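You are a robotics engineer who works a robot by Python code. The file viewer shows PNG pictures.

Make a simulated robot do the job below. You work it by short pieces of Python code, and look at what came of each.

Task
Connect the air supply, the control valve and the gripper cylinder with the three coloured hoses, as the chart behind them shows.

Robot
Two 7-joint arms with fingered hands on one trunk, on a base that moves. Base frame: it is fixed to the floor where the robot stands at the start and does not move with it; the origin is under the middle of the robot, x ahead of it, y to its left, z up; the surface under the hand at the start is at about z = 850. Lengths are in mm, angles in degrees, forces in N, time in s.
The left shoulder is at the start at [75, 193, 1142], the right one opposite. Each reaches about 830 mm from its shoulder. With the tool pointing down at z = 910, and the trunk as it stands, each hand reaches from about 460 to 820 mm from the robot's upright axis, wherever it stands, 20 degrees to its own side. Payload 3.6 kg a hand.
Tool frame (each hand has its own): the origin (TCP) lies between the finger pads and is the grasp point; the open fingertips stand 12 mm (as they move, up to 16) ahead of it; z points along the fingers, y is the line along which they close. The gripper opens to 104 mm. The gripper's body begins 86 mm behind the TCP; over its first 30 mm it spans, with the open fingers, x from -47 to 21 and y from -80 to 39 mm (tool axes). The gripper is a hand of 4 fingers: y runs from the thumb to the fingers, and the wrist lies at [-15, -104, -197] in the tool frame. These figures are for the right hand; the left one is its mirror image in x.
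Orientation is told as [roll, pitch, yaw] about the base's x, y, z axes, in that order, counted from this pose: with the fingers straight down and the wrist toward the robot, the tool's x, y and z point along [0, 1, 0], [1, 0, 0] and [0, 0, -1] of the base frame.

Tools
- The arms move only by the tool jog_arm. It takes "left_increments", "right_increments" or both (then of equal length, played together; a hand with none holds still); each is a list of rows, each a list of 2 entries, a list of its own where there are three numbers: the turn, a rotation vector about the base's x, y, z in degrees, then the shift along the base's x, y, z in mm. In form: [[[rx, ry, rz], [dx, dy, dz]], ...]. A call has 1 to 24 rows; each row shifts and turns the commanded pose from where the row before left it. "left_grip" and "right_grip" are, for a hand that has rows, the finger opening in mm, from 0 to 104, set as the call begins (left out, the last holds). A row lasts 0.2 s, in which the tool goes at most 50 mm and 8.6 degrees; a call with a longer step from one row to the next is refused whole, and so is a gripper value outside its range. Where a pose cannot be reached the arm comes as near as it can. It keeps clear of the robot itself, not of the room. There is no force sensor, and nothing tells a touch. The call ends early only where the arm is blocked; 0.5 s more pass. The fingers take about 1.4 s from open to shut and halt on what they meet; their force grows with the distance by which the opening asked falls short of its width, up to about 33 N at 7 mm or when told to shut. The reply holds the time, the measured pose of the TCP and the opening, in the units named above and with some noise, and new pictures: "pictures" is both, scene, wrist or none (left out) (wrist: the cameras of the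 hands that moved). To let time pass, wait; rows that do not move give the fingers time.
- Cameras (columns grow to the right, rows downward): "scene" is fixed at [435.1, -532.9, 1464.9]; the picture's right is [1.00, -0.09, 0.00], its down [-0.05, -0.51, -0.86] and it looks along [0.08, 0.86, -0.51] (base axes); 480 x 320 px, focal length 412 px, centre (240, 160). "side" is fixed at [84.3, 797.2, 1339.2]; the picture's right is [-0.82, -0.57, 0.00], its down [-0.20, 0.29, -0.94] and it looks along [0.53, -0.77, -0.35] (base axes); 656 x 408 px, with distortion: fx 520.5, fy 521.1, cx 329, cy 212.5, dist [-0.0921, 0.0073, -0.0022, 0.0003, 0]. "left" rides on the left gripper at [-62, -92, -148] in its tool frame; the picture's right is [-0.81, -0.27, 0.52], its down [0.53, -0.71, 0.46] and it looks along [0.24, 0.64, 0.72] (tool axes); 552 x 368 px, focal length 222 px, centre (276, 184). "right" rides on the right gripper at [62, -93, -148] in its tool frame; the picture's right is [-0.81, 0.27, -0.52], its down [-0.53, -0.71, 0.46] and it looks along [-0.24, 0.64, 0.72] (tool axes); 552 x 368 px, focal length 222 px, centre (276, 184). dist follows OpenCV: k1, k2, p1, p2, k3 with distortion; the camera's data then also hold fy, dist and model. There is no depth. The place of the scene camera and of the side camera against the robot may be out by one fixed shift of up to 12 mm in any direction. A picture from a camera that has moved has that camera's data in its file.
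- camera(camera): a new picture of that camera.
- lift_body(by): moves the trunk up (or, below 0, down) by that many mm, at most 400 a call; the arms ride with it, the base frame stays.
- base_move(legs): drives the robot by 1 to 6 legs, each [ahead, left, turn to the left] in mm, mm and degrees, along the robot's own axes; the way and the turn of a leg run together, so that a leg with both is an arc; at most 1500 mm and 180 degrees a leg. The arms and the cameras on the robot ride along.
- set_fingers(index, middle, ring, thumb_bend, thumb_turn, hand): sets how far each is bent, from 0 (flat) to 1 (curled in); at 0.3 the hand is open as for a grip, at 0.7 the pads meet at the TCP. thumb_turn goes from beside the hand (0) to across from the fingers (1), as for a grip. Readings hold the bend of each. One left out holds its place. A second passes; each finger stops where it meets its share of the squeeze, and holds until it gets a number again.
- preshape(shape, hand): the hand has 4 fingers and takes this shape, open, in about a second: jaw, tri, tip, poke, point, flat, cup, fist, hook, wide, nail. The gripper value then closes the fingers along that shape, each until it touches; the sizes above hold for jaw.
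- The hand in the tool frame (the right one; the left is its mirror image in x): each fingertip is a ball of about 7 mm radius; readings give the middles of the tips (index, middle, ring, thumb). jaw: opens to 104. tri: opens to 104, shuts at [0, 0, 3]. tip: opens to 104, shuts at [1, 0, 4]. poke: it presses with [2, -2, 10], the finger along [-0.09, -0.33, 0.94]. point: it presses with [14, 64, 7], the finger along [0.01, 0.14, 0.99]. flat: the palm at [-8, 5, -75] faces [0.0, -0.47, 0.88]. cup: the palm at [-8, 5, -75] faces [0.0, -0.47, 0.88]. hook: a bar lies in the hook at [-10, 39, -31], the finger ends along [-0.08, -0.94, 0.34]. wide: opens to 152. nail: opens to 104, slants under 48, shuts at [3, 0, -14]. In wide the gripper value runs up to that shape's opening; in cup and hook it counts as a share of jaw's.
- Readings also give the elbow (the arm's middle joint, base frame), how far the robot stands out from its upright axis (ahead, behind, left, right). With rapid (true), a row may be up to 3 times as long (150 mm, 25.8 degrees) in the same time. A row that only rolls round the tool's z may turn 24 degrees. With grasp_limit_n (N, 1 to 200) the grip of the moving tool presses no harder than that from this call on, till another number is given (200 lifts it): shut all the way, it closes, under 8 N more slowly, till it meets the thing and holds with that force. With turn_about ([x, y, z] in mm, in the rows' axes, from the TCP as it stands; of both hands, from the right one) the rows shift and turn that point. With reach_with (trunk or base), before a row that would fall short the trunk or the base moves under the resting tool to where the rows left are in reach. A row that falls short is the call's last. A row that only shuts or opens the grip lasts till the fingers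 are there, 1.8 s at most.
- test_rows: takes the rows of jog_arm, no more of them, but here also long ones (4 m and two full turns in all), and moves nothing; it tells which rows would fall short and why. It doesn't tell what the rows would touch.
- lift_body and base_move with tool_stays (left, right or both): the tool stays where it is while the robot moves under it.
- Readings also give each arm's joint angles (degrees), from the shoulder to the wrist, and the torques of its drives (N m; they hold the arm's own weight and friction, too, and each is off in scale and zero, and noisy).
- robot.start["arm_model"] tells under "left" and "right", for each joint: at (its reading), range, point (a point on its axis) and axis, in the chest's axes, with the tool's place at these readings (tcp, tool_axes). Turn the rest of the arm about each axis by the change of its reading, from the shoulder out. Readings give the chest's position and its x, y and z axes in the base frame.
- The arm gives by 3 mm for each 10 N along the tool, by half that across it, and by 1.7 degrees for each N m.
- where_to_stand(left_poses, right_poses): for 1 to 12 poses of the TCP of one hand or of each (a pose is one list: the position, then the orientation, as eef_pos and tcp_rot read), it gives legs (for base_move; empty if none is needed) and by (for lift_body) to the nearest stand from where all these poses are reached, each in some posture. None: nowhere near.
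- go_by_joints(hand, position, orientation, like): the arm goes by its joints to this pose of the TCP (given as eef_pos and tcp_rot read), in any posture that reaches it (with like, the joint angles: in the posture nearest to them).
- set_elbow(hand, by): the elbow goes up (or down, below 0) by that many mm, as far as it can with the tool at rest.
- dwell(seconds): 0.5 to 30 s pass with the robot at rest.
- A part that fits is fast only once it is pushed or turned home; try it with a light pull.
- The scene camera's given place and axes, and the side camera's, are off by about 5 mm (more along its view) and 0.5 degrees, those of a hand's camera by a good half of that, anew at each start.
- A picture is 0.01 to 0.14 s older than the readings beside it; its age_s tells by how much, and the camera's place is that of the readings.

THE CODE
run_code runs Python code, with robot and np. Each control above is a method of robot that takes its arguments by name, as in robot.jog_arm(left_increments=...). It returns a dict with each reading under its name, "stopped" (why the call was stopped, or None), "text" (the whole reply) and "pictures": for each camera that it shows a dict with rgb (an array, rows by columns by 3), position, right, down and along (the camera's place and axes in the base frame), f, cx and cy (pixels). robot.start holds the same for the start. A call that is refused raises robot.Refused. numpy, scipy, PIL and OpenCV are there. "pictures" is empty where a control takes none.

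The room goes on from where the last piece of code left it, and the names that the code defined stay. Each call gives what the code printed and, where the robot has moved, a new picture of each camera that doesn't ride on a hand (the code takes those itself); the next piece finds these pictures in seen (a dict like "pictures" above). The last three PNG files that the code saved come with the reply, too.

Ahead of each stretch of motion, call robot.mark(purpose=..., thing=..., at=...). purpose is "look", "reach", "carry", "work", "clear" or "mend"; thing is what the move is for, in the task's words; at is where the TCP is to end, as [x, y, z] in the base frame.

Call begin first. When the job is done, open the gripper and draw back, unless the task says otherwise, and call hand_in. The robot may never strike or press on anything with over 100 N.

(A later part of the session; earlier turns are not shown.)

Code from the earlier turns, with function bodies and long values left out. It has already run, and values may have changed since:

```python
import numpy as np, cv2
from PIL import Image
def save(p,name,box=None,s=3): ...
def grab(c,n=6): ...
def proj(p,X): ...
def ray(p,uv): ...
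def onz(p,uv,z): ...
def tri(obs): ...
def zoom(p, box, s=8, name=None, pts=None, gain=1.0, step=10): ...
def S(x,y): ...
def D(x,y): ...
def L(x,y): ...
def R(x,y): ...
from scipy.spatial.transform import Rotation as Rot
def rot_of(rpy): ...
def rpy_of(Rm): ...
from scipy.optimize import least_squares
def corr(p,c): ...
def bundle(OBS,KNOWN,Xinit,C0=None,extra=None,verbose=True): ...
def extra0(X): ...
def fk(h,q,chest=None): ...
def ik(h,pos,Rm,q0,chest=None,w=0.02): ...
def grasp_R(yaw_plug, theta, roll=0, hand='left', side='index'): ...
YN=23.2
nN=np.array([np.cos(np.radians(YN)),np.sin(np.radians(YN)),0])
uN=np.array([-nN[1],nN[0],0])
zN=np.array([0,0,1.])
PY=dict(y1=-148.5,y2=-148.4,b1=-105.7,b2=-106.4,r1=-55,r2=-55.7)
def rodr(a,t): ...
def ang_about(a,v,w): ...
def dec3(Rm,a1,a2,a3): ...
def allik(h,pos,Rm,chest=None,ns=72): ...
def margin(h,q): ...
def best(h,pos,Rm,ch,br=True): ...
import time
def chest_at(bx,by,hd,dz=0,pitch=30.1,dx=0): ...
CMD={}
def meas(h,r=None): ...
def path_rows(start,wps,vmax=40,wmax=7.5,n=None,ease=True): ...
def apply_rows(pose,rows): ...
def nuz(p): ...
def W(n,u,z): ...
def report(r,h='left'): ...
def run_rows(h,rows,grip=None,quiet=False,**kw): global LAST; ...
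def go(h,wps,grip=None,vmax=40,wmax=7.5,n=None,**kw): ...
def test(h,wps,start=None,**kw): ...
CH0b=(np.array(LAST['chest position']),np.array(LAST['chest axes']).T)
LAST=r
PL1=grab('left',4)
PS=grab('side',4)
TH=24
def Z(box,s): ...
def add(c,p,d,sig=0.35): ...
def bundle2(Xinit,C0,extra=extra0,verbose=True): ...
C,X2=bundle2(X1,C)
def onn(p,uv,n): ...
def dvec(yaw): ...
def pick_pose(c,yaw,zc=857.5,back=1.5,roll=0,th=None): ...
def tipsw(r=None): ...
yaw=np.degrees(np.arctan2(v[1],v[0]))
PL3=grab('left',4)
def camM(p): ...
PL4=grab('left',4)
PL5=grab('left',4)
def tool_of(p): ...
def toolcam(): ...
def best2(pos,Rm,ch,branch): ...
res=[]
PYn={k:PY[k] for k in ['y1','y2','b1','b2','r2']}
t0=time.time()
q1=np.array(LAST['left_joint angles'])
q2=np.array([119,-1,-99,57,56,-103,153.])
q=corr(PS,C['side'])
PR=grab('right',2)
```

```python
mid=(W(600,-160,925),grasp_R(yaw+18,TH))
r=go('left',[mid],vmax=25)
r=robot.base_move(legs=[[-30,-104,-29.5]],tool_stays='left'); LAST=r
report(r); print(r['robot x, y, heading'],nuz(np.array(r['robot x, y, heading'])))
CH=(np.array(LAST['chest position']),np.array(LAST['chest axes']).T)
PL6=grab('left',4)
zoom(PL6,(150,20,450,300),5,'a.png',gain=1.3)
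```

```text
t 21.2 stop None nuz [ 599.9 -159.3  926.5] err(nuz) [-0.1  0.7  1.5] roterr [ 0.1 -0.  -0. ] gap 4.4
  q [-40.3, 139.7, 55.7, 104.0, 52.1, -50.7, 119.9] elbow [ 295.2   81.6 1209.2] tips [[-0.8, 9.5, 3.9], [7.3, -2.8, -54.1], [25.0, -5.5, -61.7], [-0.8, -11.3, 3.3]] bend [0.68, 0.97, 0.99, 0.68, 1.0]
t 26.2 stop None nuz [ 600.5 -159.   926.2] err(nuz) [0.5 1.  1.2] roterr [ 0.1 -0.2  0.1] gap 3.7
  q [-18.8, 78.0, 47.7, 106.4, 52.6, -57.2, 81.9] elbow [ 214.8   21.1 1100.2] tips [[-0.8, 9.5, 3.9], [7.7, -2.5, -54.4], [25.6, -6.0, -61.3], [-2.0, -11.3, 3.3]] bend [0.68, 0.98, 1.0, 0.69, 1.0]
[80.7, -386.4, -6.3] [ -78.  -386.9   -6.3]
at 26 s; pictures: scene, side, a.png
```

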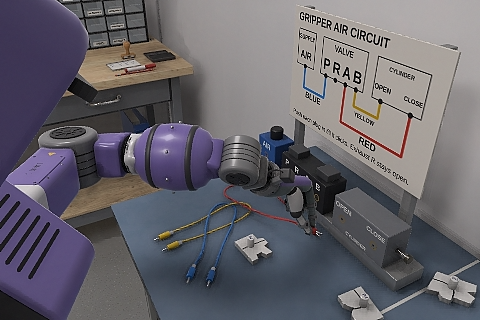

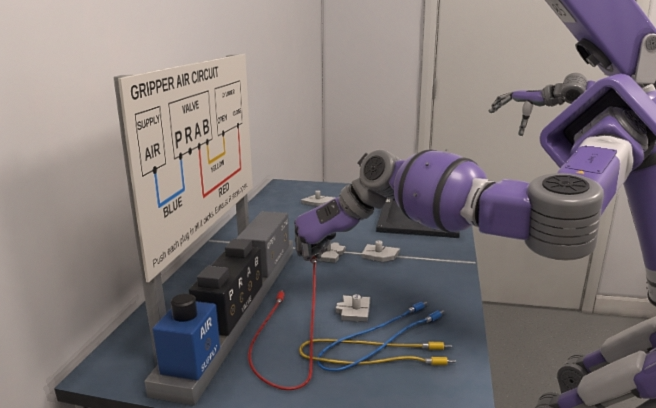

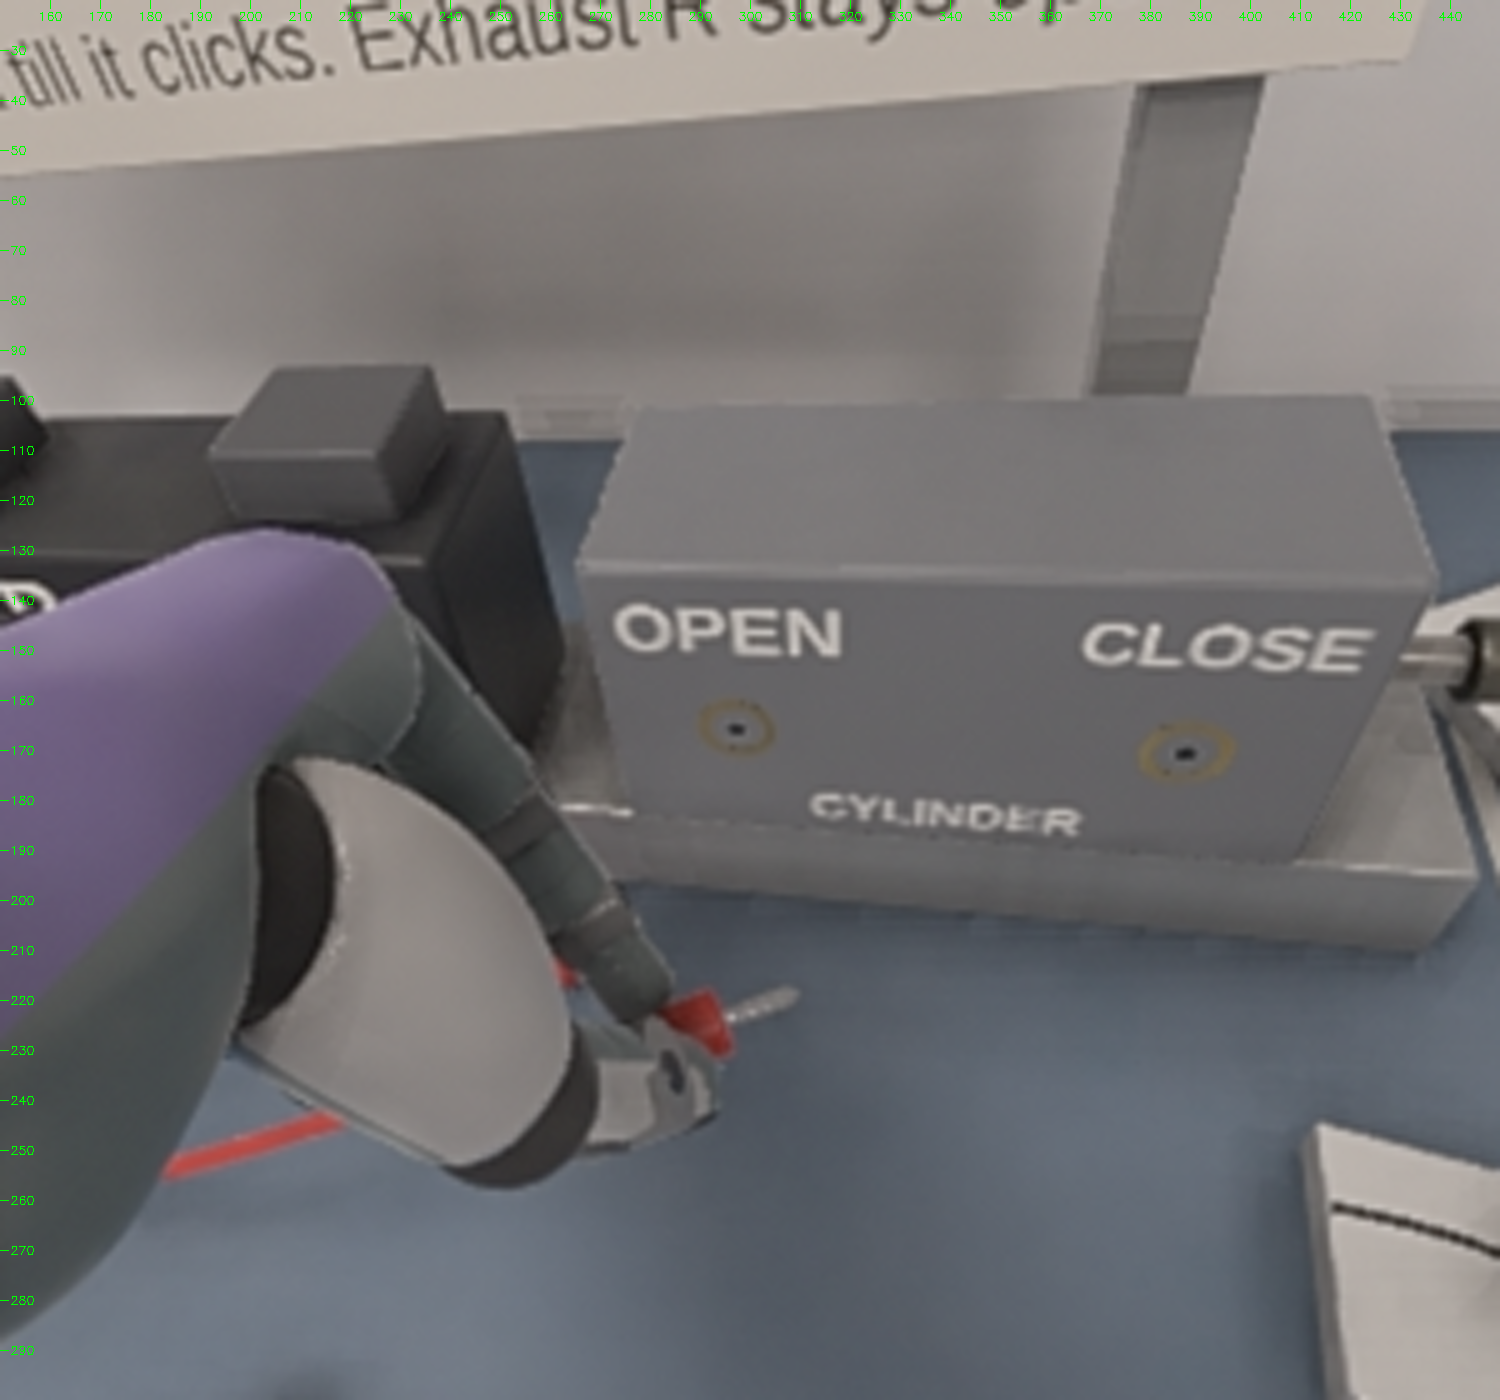

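```python
a=zoom(PL5,(255,200,320,260),12,gain=1.5); b=zoom(PL6,(255,200,320,260),12,gain=1.5); Image.fromarray(np.hstack([a,b])).save('a.png')
def blob(p,uv,r=3,dark=True,bg=None):
    # sub-pixel centre of the dark hole
    g=p['rgb'].astype(float).mean(2); u,v=uv
    for it in range(3):
        x0,y0=int(round(u))-r-1,int(round(v))-r-1; w=g[y0:y0+2*r+2,x0:x0+2*r+2]; yy,xx=np.mgrid[y0:y0+2*r+2,x0:x0+2*r+2]+0.5
        m=(xx-u)**2+(yy-v)**2<=r*r; b=np.percentile(w[m],70); ww=np.clip(b-w-0.15*(b-w[m].min()),0,None)*m
        u,v=(ww*xx).sum()/ww.sum(),(ww*yy).sum()/ww.sum()
    return np.array([u,v])
z=Z((150,20),5)
o=dict(OPEN=blob(PL6,z(736,729)),CLOSE=blob(PL6,z(1186,753))); print(o, proj(corr(PL6,C['left']),[X2['OPEN'],X2['CLOSE']]))
add('left',PL6,o,0.25); add('left',PL6,dict(cylTL=z(588,572),cylTR=z(1428,582)),0.5)
for nm,p in [('PL3',PL3),('PL4',PL4),('PL5',PL5)]:
    pr=proj(corr(p,C['left']),[X2['OPEN'],X2['CLOSE']]); o=dict(OPEN=blob(p,pr[0]),CLOSE=blob(p,pr[1])); print(nm,o,pr.round(1).tolist()); add('left',p,o,0.25)
C,X2=bundle2(X2,C)
CMD['left']=(CMD['left'][0],CMD['left'][1])
pre=(X2['CLOSE']-nN*(29+16)+[0,0,6.5],grasp_R(YN,TH))
test('left',[pre,(pre[0]+30*nN,pre[1])])
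PS6=grab('side',4); PC6=grab('scene',4)
a=zoom(PS6,(230,200,400,400),5,gain=1.4); b=zoom(PC6,(190,120,360,320),5,gain=1.4); Image.fromarray(np.hstack([a,b])).save('b.png')
```

```text
{'OPEN': array([297.36053896, 165.94399857]), 'CLOSE': array([387.13702975, 170.83404418])} [[296.13842152 166.84145441]
 [385.93773475 171.98996623]]
PL3 {'OPEN': array([318.3904577 , 114.37302906]), 'CLOSE': array([425.81098972,  95.2216496 ])} [[318.1, 113.9], [425.6, 95.1]]
PL4 {'OPEN': array([316.43173391, 114.62330062]), 'CLOSE': array([423.14655005,  94.98168124])} [[315.6, 115.3], [422.1, 96.1]]
PL5 {'OPEN': array([316.46412079, 130.85934179]), 'CLOSE': array([416.45078656, 112.80726197])} [[316.0, 129.4], [415.5, 111.7]]
rms 0.6
left [-0.04  0.19 -0.08  0.77  0.77 -4.01] [0.13 0.13 0.13 0.74 0.71 0.92]
scene [ -0.62  -0.44   0.21 -10.74   2.66   5.51] [0.11 0.13 0.11 1.78 1.55 1.65]
side [ 0.02 -0.36  0.11  6.39 -2.7  -1.46] [0.1  0.11 0.11 1.51 1.27 1.68]
nuis [[ 0.02 -0.11  0.06  0.18 -0.22  0.93]
 [-0.01 -0.1   0.01 -0.65 -0.32 -0.08]
 [-0.    0.03 -0.04  0.03  0.06 -0.43]
 [ 0.    0.07 -0.01  0.23  0.03 -0.07]
 [-0.07 -0.05  0.03 -0.3   0.56 -0.02]
 [ 0.02  0.02  0.01  0.09 -0.14 -0.11]
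 [-0.05 -0.03  0.02 -0.16  0.34  0.16]
 [ 0.09 -0.03 -0.03 -0.06 -0.85  0.08]]
side [('r1', [0.3, 0.9]), ('redcorner', [0.0, -1.3])]
right [('cylTL', [0.8, 1.1]), ('redcorner2', [-0.9, 0.7])]
left [('cylTR', [-0.0, 1.4])]
AIR [680.7 135.8 913.1] [0.87 0.85 0.82]
P [680.9  41.2 913.1] [0.82 0.77 0.82]
R [680.9   1.5 913.1] [0.8  0.75 0.82]
A [680.9 -38.6 913.1] [0.8  0.75 0.82]
B [680.9 -78.9 913.1] [0.81 0.75 0.83]
OPEN [ 681.1 -163.8  913. ] [0.79 0.66 0.82]
CLOSE [ 681.2 -254.1  913.2] [0.93 0.74 0.81]
r1 [ 611.6 -117.4  856. ] [0.88 0.75 0.97]
r2 [ 650.  -111.3  856. ] [0.83 0.7  0.96]
b1 [367.2 -99.7 856.1] [0.73 0.79 0.96]
b2 [ 397.4 -124.7  856.1] [0.74 0.76 0.96]
y1 [357.5  29.6 855.8] [0.73 0.87 0.95]
y2 [363.3  -9.5 855.9] [0.71 0.82 0.95]
11 rows: every row is in reach
left fingertips at the last pose, as now bent (base frame): [[711.0, 39.0, 917.0], [686.0, 15.0, 967.0], [670.0, 5.0, 966.0], [719.0, 21.0, 918.0]]
at 26 s; pictures: scene, side, a.png, b.png
```

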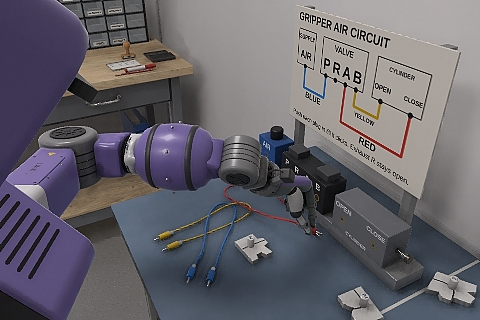

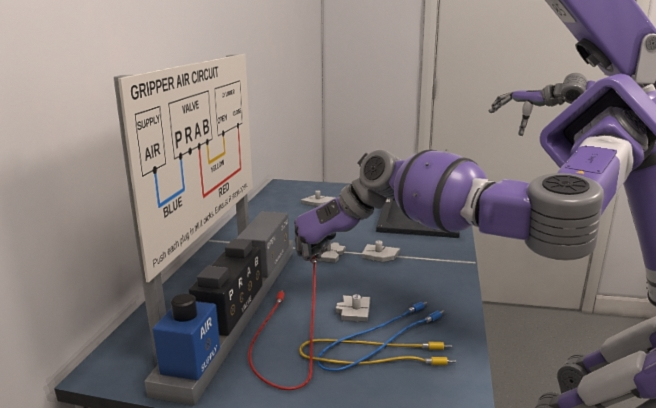

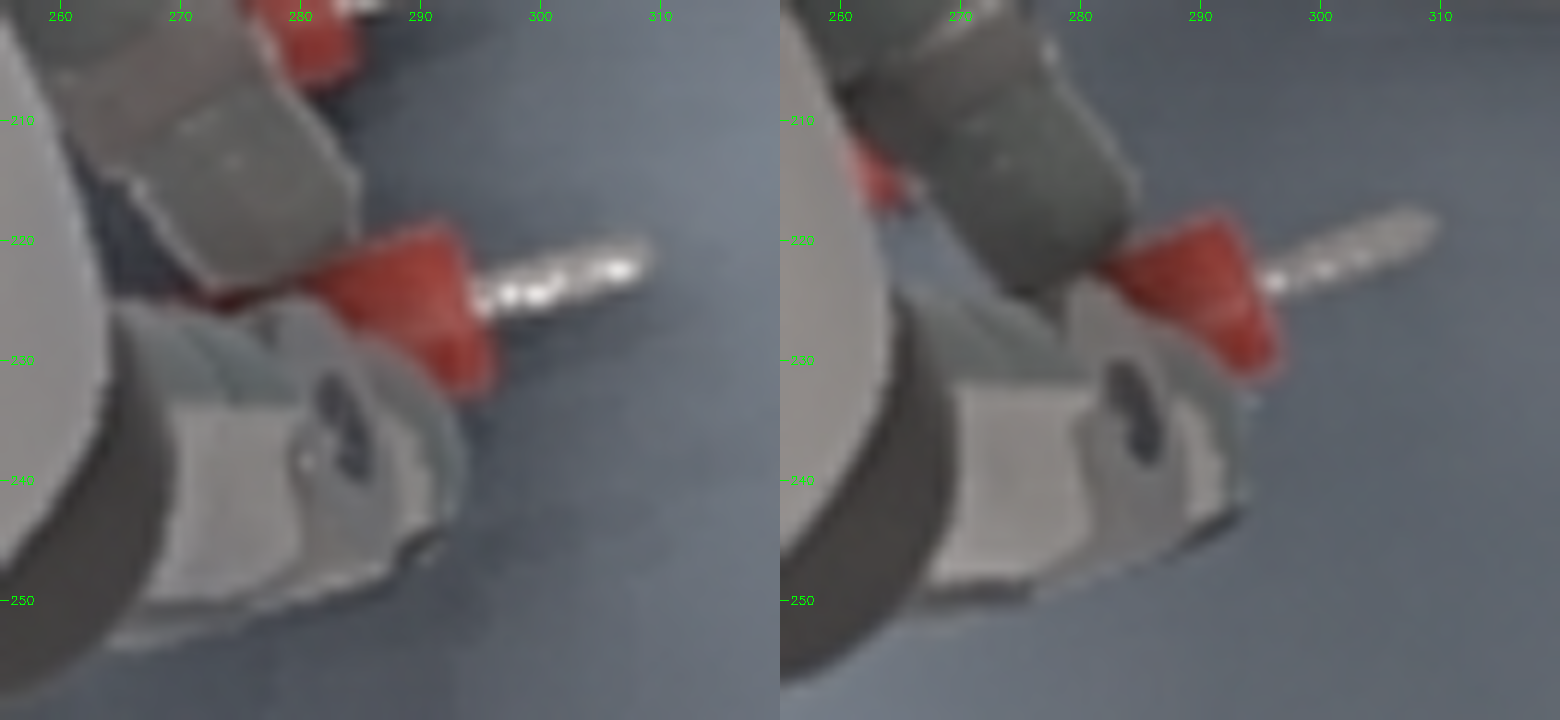

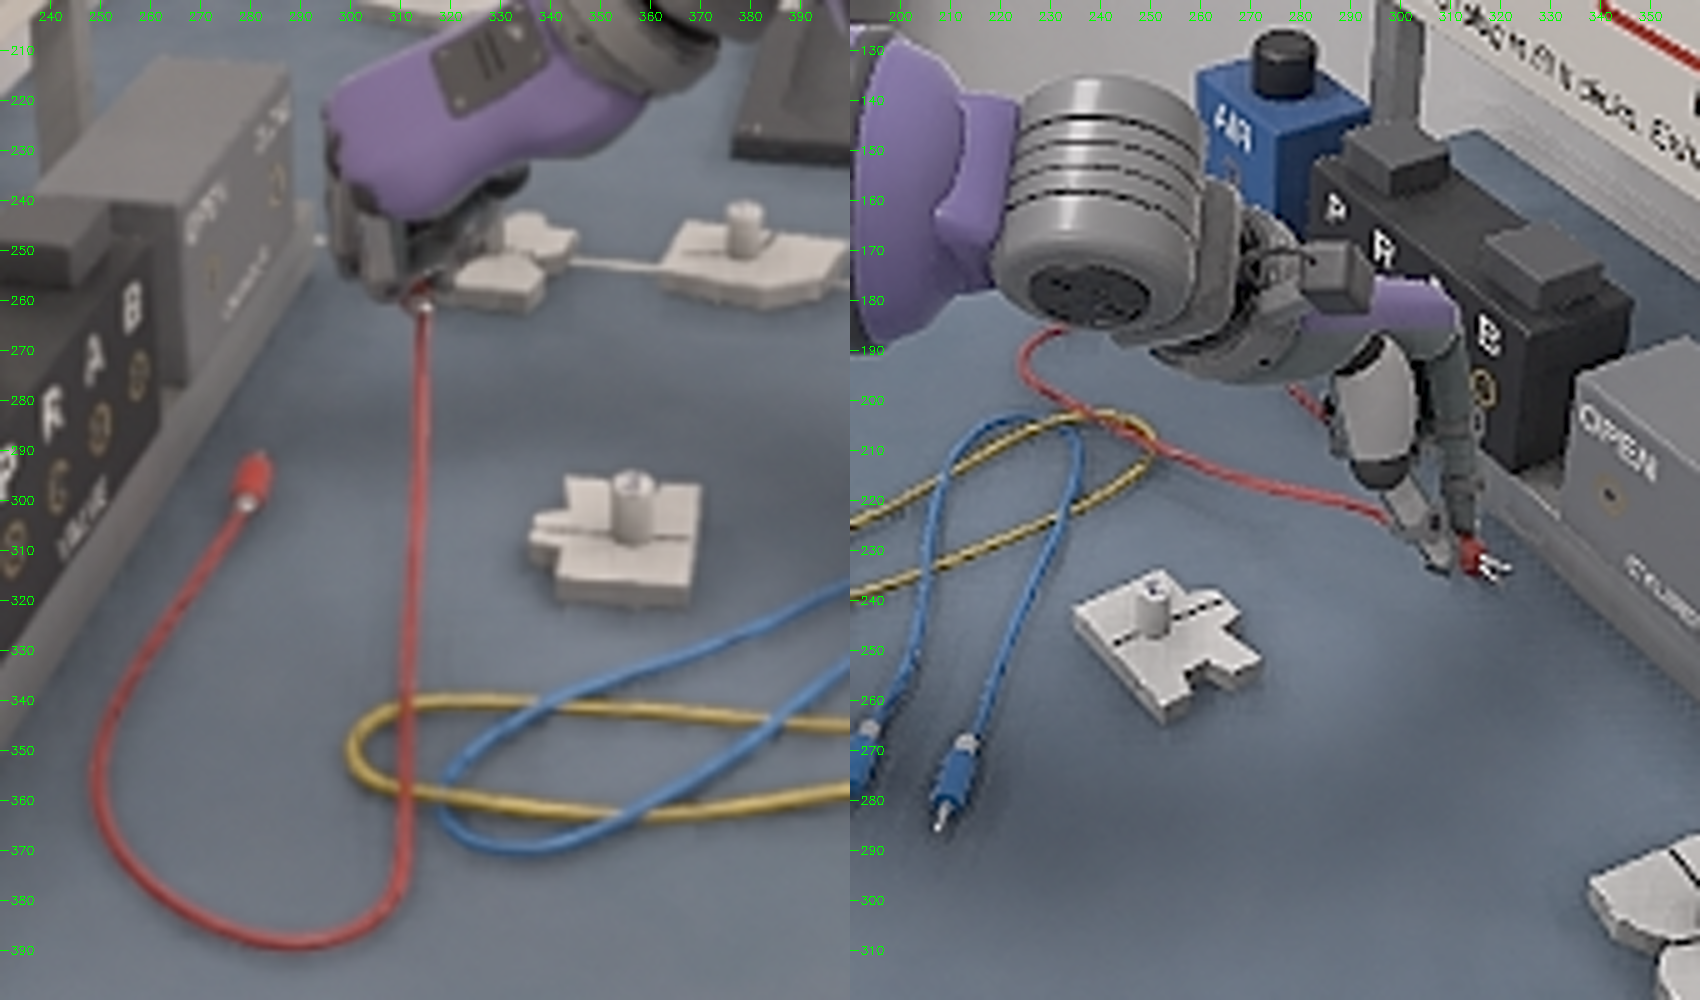

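```python
Rpre=grasp_R(YN,TH-5)
tipT=np.array([-25.0,-3.2,15.0])
pre=(X2['CLOSE']-nN*17-Rpre@tipT,Rpre)
r=go('left',[pre],grip=0,grasp_limit_n=24,vmax=25)
PL7=grab('left',4); PS7=grab('side',4); PC7=grab('scene',4)
zoom(PL7,(250,170,350,260),12,'a.png',gain=1.4)
a=zoom(PS7,(265,205,335,265),11,gain=1.5); b=zoom(PC7,(325,215,395,275),11,gain=1.5); Image.fromarray(np.hstack([a,b])).save('b.png')
```

```text
t 28.6 stop None nuz [ 637.2 -249.3  918.8] err(nuz) [ 1.6  1.7 -0.4] roterr [ 0.1 -0.1  0.1] gap 4.1
  q [-37.1, 129.8, 45.1, 82.9, 74.0, -89.1, 156.6] elbow [ 370.3 -160.9 1208.4] tips [[-0.8, 9.5, 3.9], [7.4, -3.3, -51.7], [24.8, -6.1, -60.3], [-0.4, -10.6, 3.2]] bend [0.67, 0.96, 0.98, 0.68, 1.0]
at 29 s; pictures: scene, side, a.png, b.png
```

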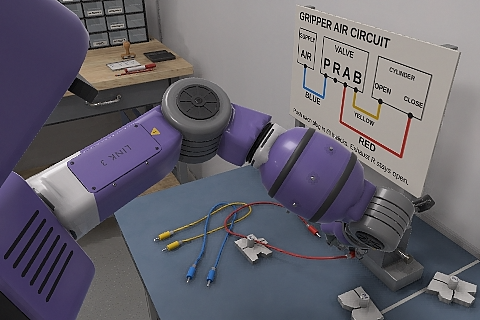

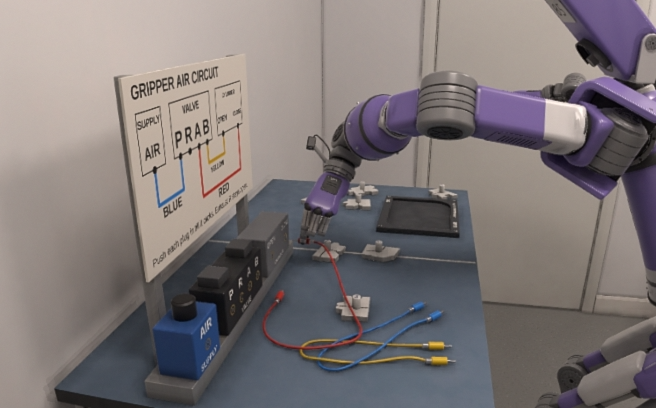

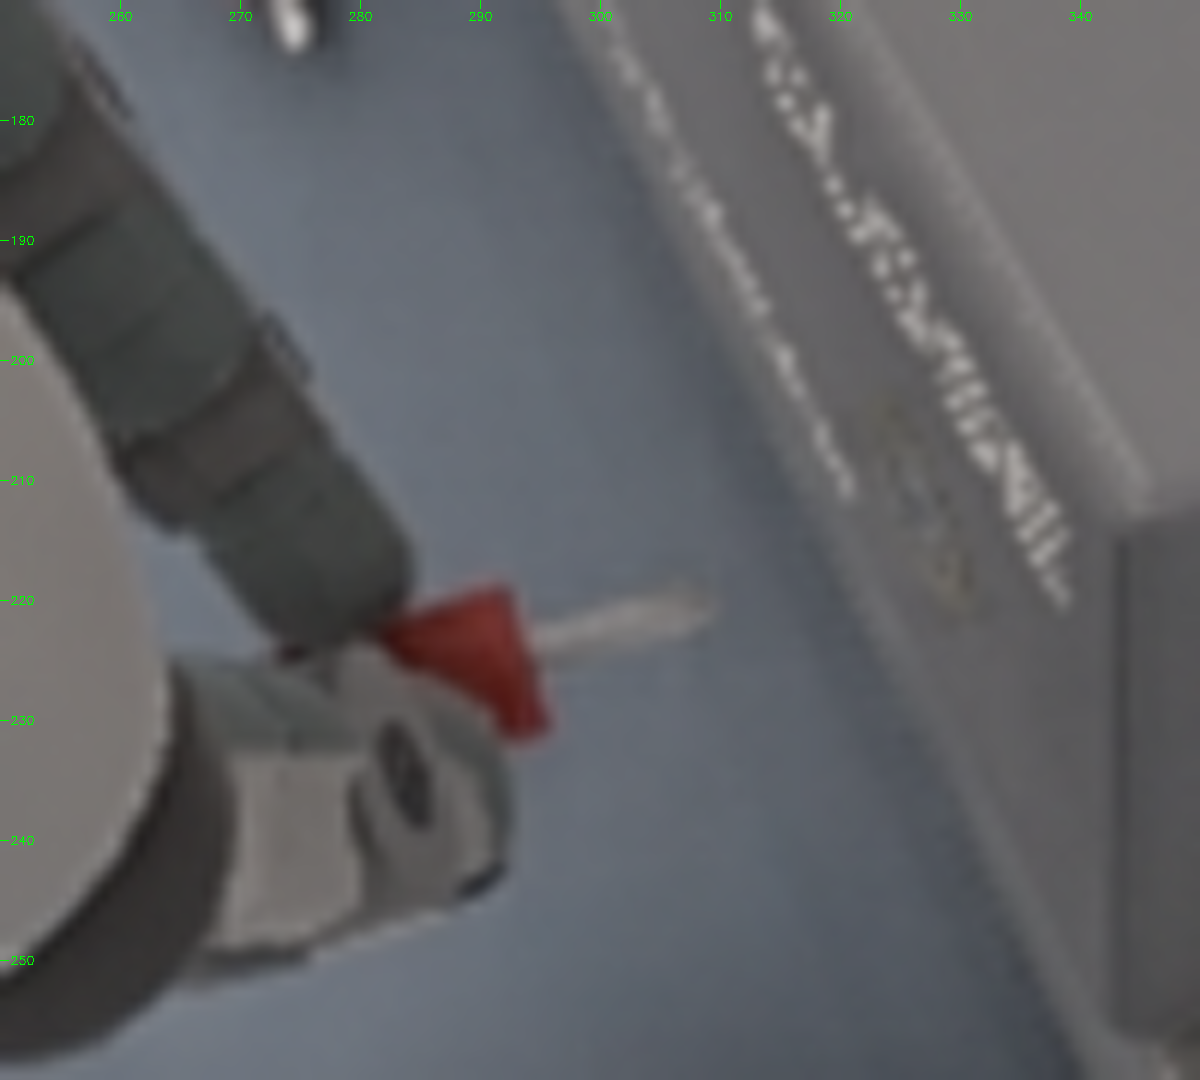

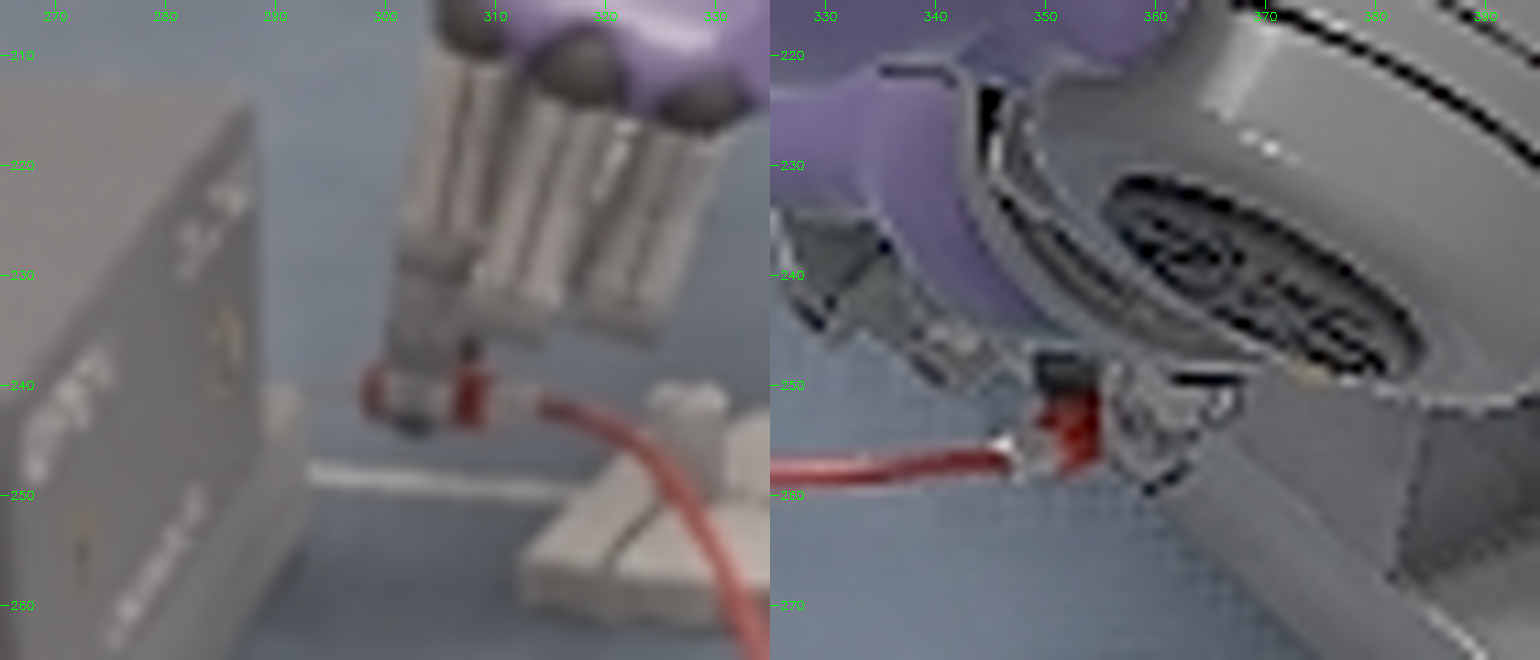

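```python
def cyl_pts(c,d,r,n=24):
    a=np.cross(d,[0,0,1.]); a/=np.linalg.norm(a); b=np.cross(d,a); t=np.linspace(0,2*np.pi,n)
    return c+r*(np.outer(np.cos(t),a)+np.outer(np.sin(t),b))
def draw(im,p,box,s,front=None,d=None,ports=(),col=(0,255,0)):
    def poly(X,c,hull=False):
        uv=((proj(p,X)-box[:2])*s*16).astype(np.int32)
        if hull: uv=cv2.convexHull(uv)
        cv2.polylines(im,[uv.reshape(-1,1,2)],True,c,1,cv2.LINE_AA,4)
    if front is not None:
        poly(np.vstack([cyl_pts(front,d,6),cyl_pts(front-24*d,d,6)]),col,True)
        poly(np.vstack([cyl_pts(front,d,1.9),cyl_pts(front+12*d,d,1.9),[front+13.5*d]]),col,True)
        poly(np.vstack([cyl_pts(front-24*d,d,3.6),cyl_pts(front-34*d,d,3.6)]),col,True)
    for X in ports:
        poly(cyl_pts(X,nN,8.6),(0,255,255)); poly(cyl_pts(X,nN,1.9),(0,255,255))
    return im
def view(p,cam,ctr,half,s,front=None,d=None,ports=(),gain=1.5):
    q=corr(p,C[cam]); u,v=proj(q,ctr)[0]; H,Wd=p['rgb'].shape[:2]
    x0=int(np.clip(u-half[0],0,Wd-2*half[0])); y0=int(np.clip(v-half[1],0,H-2*half[1])); box=(x0,y0,x0+2*half[0],y0+2*half[1])
    im=zoom(p,box,s,gain=gain); im2=draw(im.copy(),q,np.array(box),s,front,d,ports)
    return im,im2
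qL=corr(PL7,C['left']); qS=corr(PS7,C['side']); qC=corr(PC7,C['scene'])
z=Z((250,170),12); zs=Z((265,205),11); zc=Z((325-70,215),11)
def fitplug(ob,x0,pri=None):
    # ob: list of (cam, s along plug from body front, uv, sigma)
    def unpack(x): 
        return x[:3],np.cos(np.radians(x[4]))*dvec(YN+x[3])+np.sin(np.radians(x[4]))*zN
    def f(x):
        F,d=unpack(x); r=[((proj(q,F+s_*d)[0]-uv)/np.array(sg)) for q,s_,uv,sg in ob]
        r.append(np.array([x[3]/20,x[4]/20]))
        if pri: r.append(np.atleast_1d(pri(F,d)))
        return np.concatenate(r)
    s=least_squares(f,np.concatenate([x0,[0,0]])); F,d=unpack(s.x); sd=np.sqrt(np.diag(np.linalg.inv(s.jac.T@s.jac)))
    print('front',nuz(F),'yaw,pitch',s.x[3:].round(1),'sd',sd.round(1),'res',s.fun.round(1)); return F,d
ob=[(qL,0,z(528,650),(.6,.3)),(qL,13.5,z(716,604),(.6,.25)),(qS,-2,zs(380,388),(1.5,.3)),(qS,-21,zs(470,398),(1.5,.3)),(qS,-34,zs(542,402),(1,.3)),(qC,-34,zc(1005,457),(1,.4))]
F,d=fitplug(ob,X2['CLOSE']-30*nN)
t,Rm=tool_of(PL7); print('tool',nuz(t),'in tool',(Rm.T@(F-t)).round(1),(Rm.T@d).round(3),'tip',nuz(F+13.5*d),'port',nuz(X2['CLOSE']))
a=view(PL7,'left',F+12*d,(36,25),11,F,d,[X2['CLOSE']]); b=view(PS7,'side',F,(24,16),16,F,d,[X2['CLOSE']])
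Image.fromarray(np.hstack(a)).save('a.png'); Image.fromarray(np.hstack(b)).save('b.png')
c=view(PC7,'scene',X2['knob3'],(70,45),8)[0]; Image.fromarray(c).save('c.png')
```

```text
front [ 652.7 -251.2  908.7] yaw,pitch [-4.2 -1.4] sd [0.4 0.3 0.6 1.2 1.3] res [ 0.8  1.1 -0.7 -0.7 -0.2  0.1  0.2 -0.3 -0.2  0.3 -0.6 -0.9 -0.2 -0.1]
tool [ 638.3 -250.8  920.1] in tool [-9.9 -0.4 15.4] [-0.935 -0.073  0.348] tip [ 666.2 -252.2  908.4] port [ 681.2 -254.1  913.2]
at 29 s; pictures: a.png, b.png, c.png
```

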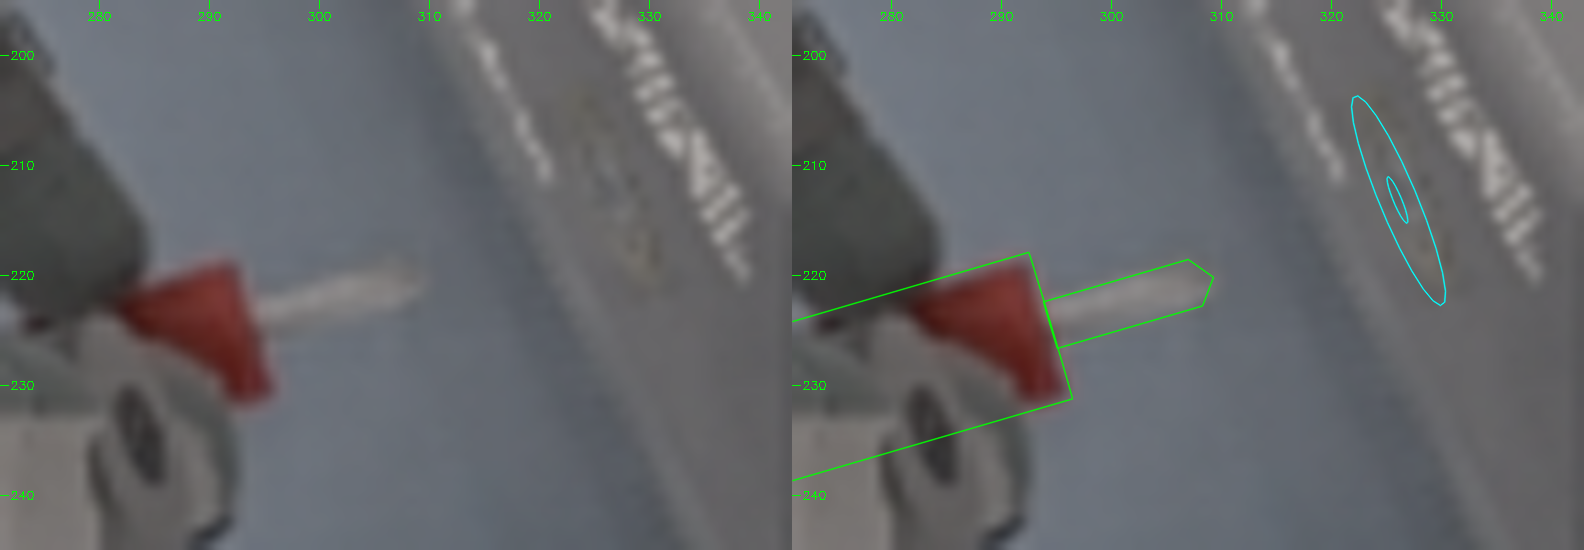

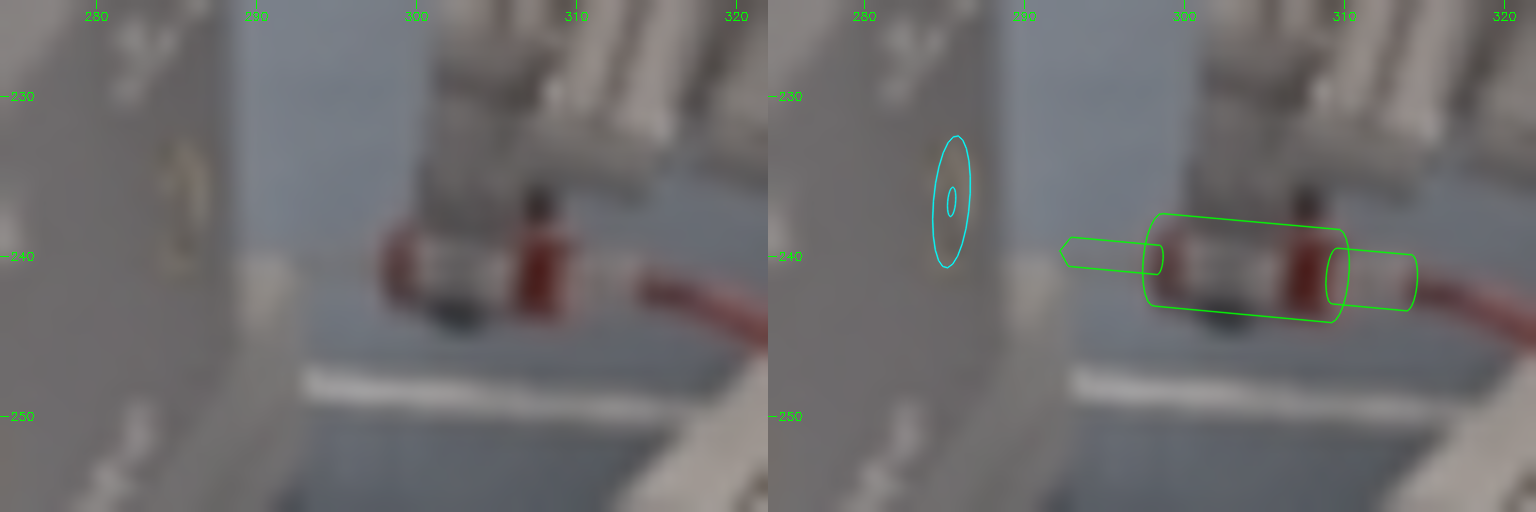

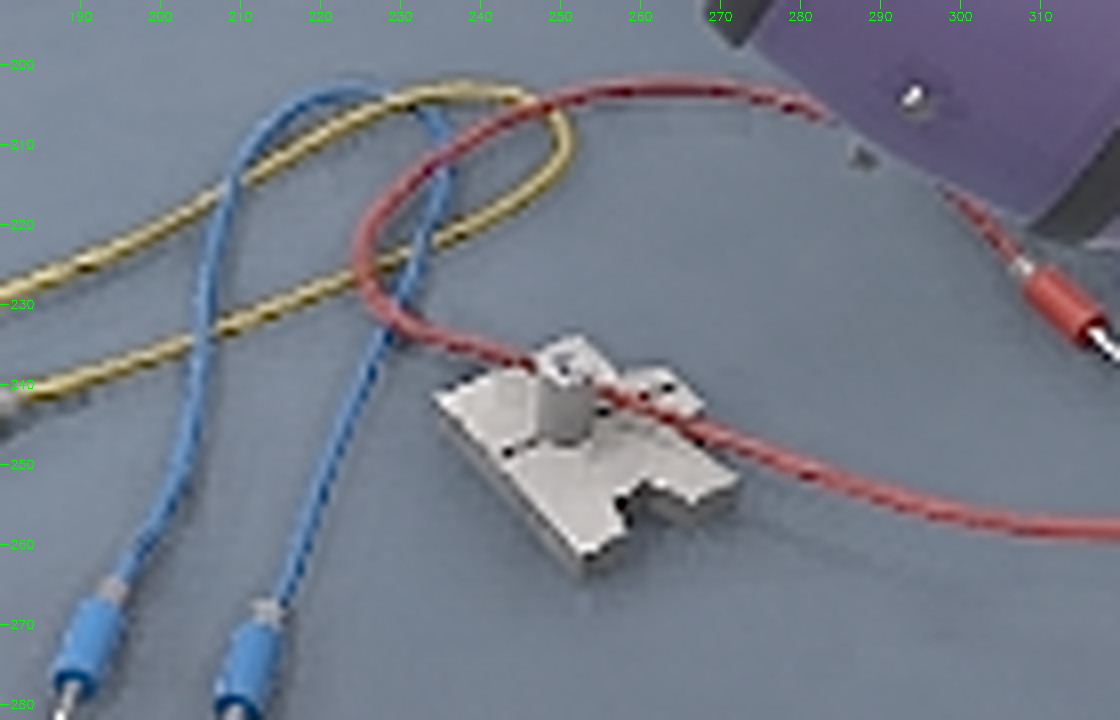

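```python
def ring_fit(p,cam,X,rng=3,show=None):
    q=corr(p,C[cam]); im=p['rgb'].astype(np.float32); y=(im[...,0]*0.6+im[...,1]*0.4-im[...,2])
    pts=np.vstack([cyl_pts(X,nN,r_,49)[:-1] for r_ in (6.3,7.2,8.1)]); uv=proj(q,pts)-0.5
    from scipy.ndimage import map_coordinates
    g=np.arange(-rng,rng+.01,0.1); best_=(-1e9,0,0); 
    Sx=np.array([[np.mean(np.minimum(map_coordinates(y,[uv[:,1]+dy,uv[:,0]+dx],order=1),1e9)) for dx in g] for dy in g])
    i,j=np.unravel_index(Sx.argmax(),Sx.shape); c=proj(q,X)[0]
    if show:
        u,v=c.astype(int); w=y[v-16:v+16,u-16:u+16]; w=np.clip((w-np.median(w))*255/ (np.percentile(w,99)-np.median(w)+1e-6),0,255).astype(np.uint8)
        w=cv2.cvtColor(cv2.resize(w,None,fx=16,fy=16,interpolation=cv2.INTER_CUBIC),cv2.COLOR_GRAY2RGB)
        for a in (proj(q,cyl_pts(X,nN,7.2,49))+[g[j],g[i]]-[u-16,v-16])*16: cv2.circle(w,(int(a[0]),int(a[1])),1,(255,0,0),-1)
        return c+[g[j],g[i]],np.array([g[j],g[i]]),w
    return c+[g[j],g[i]],np.array([g[j],g[i]])
PL7=grab('left',12); PS7=grab('side',12)
a=ring_fit(PL7,'left',X2['CLOSE'],show=1); b=ring_fit(PS7,'side',X2['CLOSE'],rng=2,show=1); c=ring_fit(PL7,'left',X2['OPEN'],show=1); print(a[:2],b[:2],c[:2])
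for k in ['OPEN','B','A','R','P','AIR']: print(k,ring_fit(PS7,'side',X2[k],rng=2)[1].round(1))
Image.fromarray(np.hstack([a[2],b[2],c[2]])).save('a.png')
# ring knuckle in tool frame from the side picture taken at the start of the reach
q=corr(PS,C['side']); t1,R1=tool_of(PL1)
for nm,uv,xx in [('ringPIP',(451.2,131),41),('ringDIP',(474.8,128),37),('ringPIPbottom',(451,137.3),38),('idxtip',(420,152.5),0),('thumbtip',(517,157.5),0)]:
    dd=R1.T@ray(q,uv); o_=R1.T@(q['position']-t1); print(nm,(o_+dd*(xx-o_[0])/dd[0]).round(1))
zoom(PL7,(0,0,552,368),3,'b.png',gain=1.3,step=20)
```

```text
(array([326.59356355, 211.73417415]), array([ 0.6, -1.4])) (array([285.34942165, 237.28597871]), array([-0.1,  0.7])) (array([292.34794533, 147.72062869]), array([ 0.5, -0.9]))
OPEN [0.1 0.3]
B [0.  0.1]
A [0.2 0.1]
R [ 0.1 -0.1]
P [ 0.3 -0.1]
AIR [ 0.4 -0.1]
ringPIP [ 41.   22.4 -34.5]
ringDIP [ 37.   -3.9 -38.3]
ringPIPbottom [ 38.   22.1 -26.6]
idxtip [ 0.  57.7  2.5]
thumbtip [  0.  -59.9   2.6]
at 29 s; pictures: a.png, b.png
```

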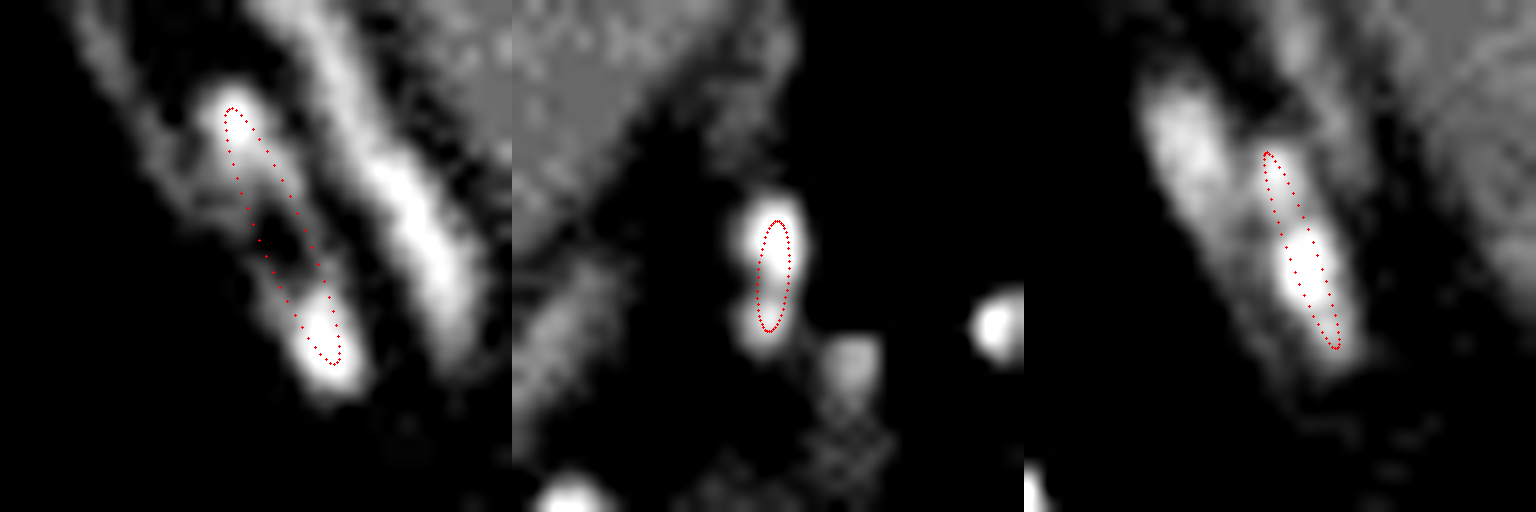

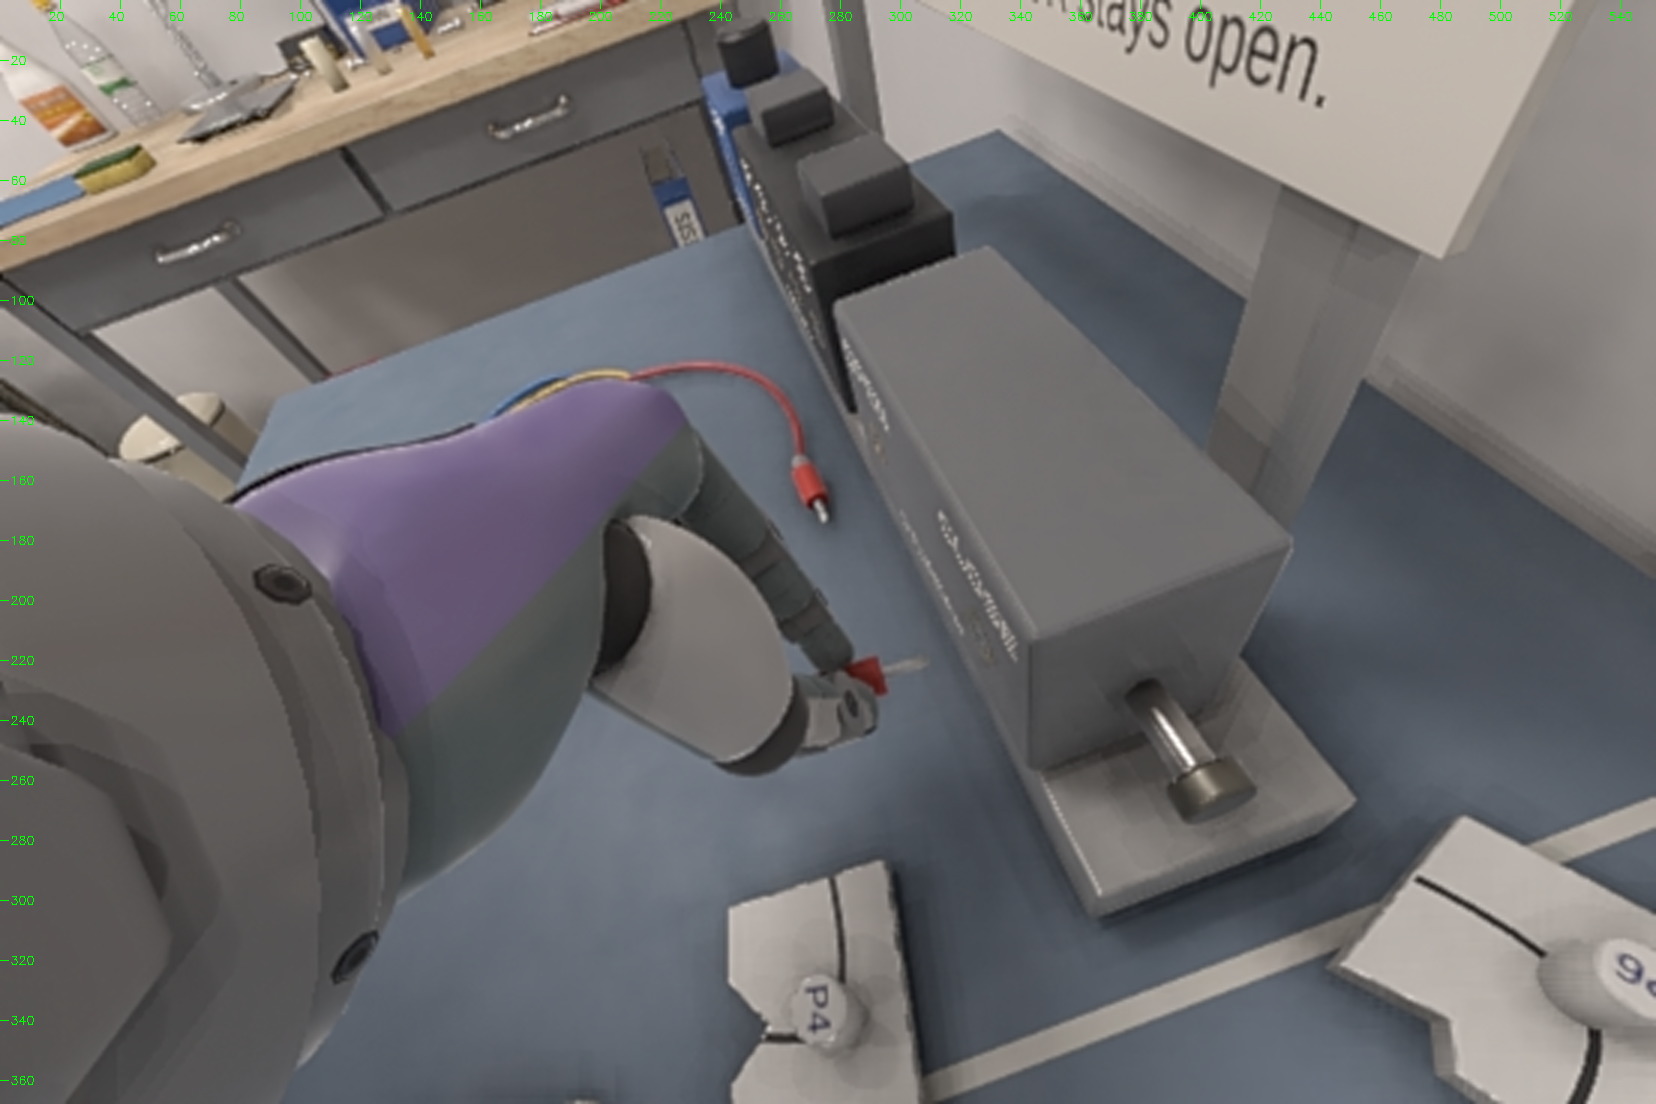

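```python
oL=np.array([0.55,-1.25]); oS=np.array([0,0.45])
ob=[(qL,0,z(528,652)-oL,(.6,.3)),(qL,13.5,z(716,606)-oL,(.6,.25)),(qS,-2,zs(380,389)-oS,(1.5,.3)),(qS,-21,zs(470,398)-oS,(1.5,.3)),(qS,-34,zs(542,402)-oS,(1,.3)),(qC,-34,zc(1005,457),(1,.6))]
F,d=fitplug(ob,X2['CLOSE']-30*nN)
def align_move(F,d,port,gap,rotfrac=1.0):
    # rigid motion taking the plug (front F, direction d) to the port axis with the pin tip `gap` short of the face
    rv=np.cross(d,nN); rv=rv/np.linalg.norm(rv)*np.arcsin(np.linalg.norm(rv))*rotfrac
    dR=Rot.from_rotvec(rv).as_matrix(); tip=F+13.5*d; p,Rm=CMD['left']
    return (port-gap*nN)+dR@(p-tip),dR@Rm
tg=align_move(F,d,X2['CLOSE'],4.0)
print(nuz(tg[0]-CMD['left'][0]))
robot.mark(purpose="work",thing="red hose plug into CLOSE",at=(tg[0]+17*nN).round().tolist())
r=go('left',[tg],n=3)
PL8=grab('left',8); PS8=grab('side',8)
F8=X2['CLOSE']-17.5*nN
a=view(PL8,'left',F8+8*nN,(36,25),11,F8,nN,[X2['CLOSE']]); b=view(PS8,'side',F8,(24,16),16,F8,nN,[X2['CLOSE']])
Image.fromarray(np.hstack(a)).save('a.png'); Image.fromarray(np.hstack(b)).save('b.png')
print(ring_fit(PL8,'left',X2['CLOSE']),ring_fit(PL8,'left',X2['OPEN']))
```

```text
front [ 651.8 -252.3  909.1] yaw,pitch [-5.1 -2.3] sd [0.4 0.3 0.6 1.3 1.4] res [ 0.7  0.5 -0.4 -0.3  0.2  0.1  0.5 -0.2  0.2  0.2 -0.6 -0.6 -0.3 -0.1]
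[11.4 -3.3  3.4]
t 29.7 stop None nuz [ 648.1 -253.4  922.6] err(nuz) [ 1.1  0.8 -0. ] roterr [ 0.5  0.1 -0.1] gap 4.0
  q [-39.1, 133.0, 45.7, 77.5, 75.7, -90.2, 159.5] elbow [ 380.8 -181.7 1205.9] tips [[-0.8, 9.5, 3.9], [8.9, -3.1, -52.6], [24.9, -6.1, -61.3], [-0.4, -10.6, 3.2]] bend [0.67, 0.97, 0.98, 0.68, 1.0]
(array([314.62467924, 219.88819316]), array([-0.8, -1.4])) (array([290.24567961, 153.04484601]), array([-0.5, -0.8]))
at 30 s; pictures: scene, side, a.png, b.png
```

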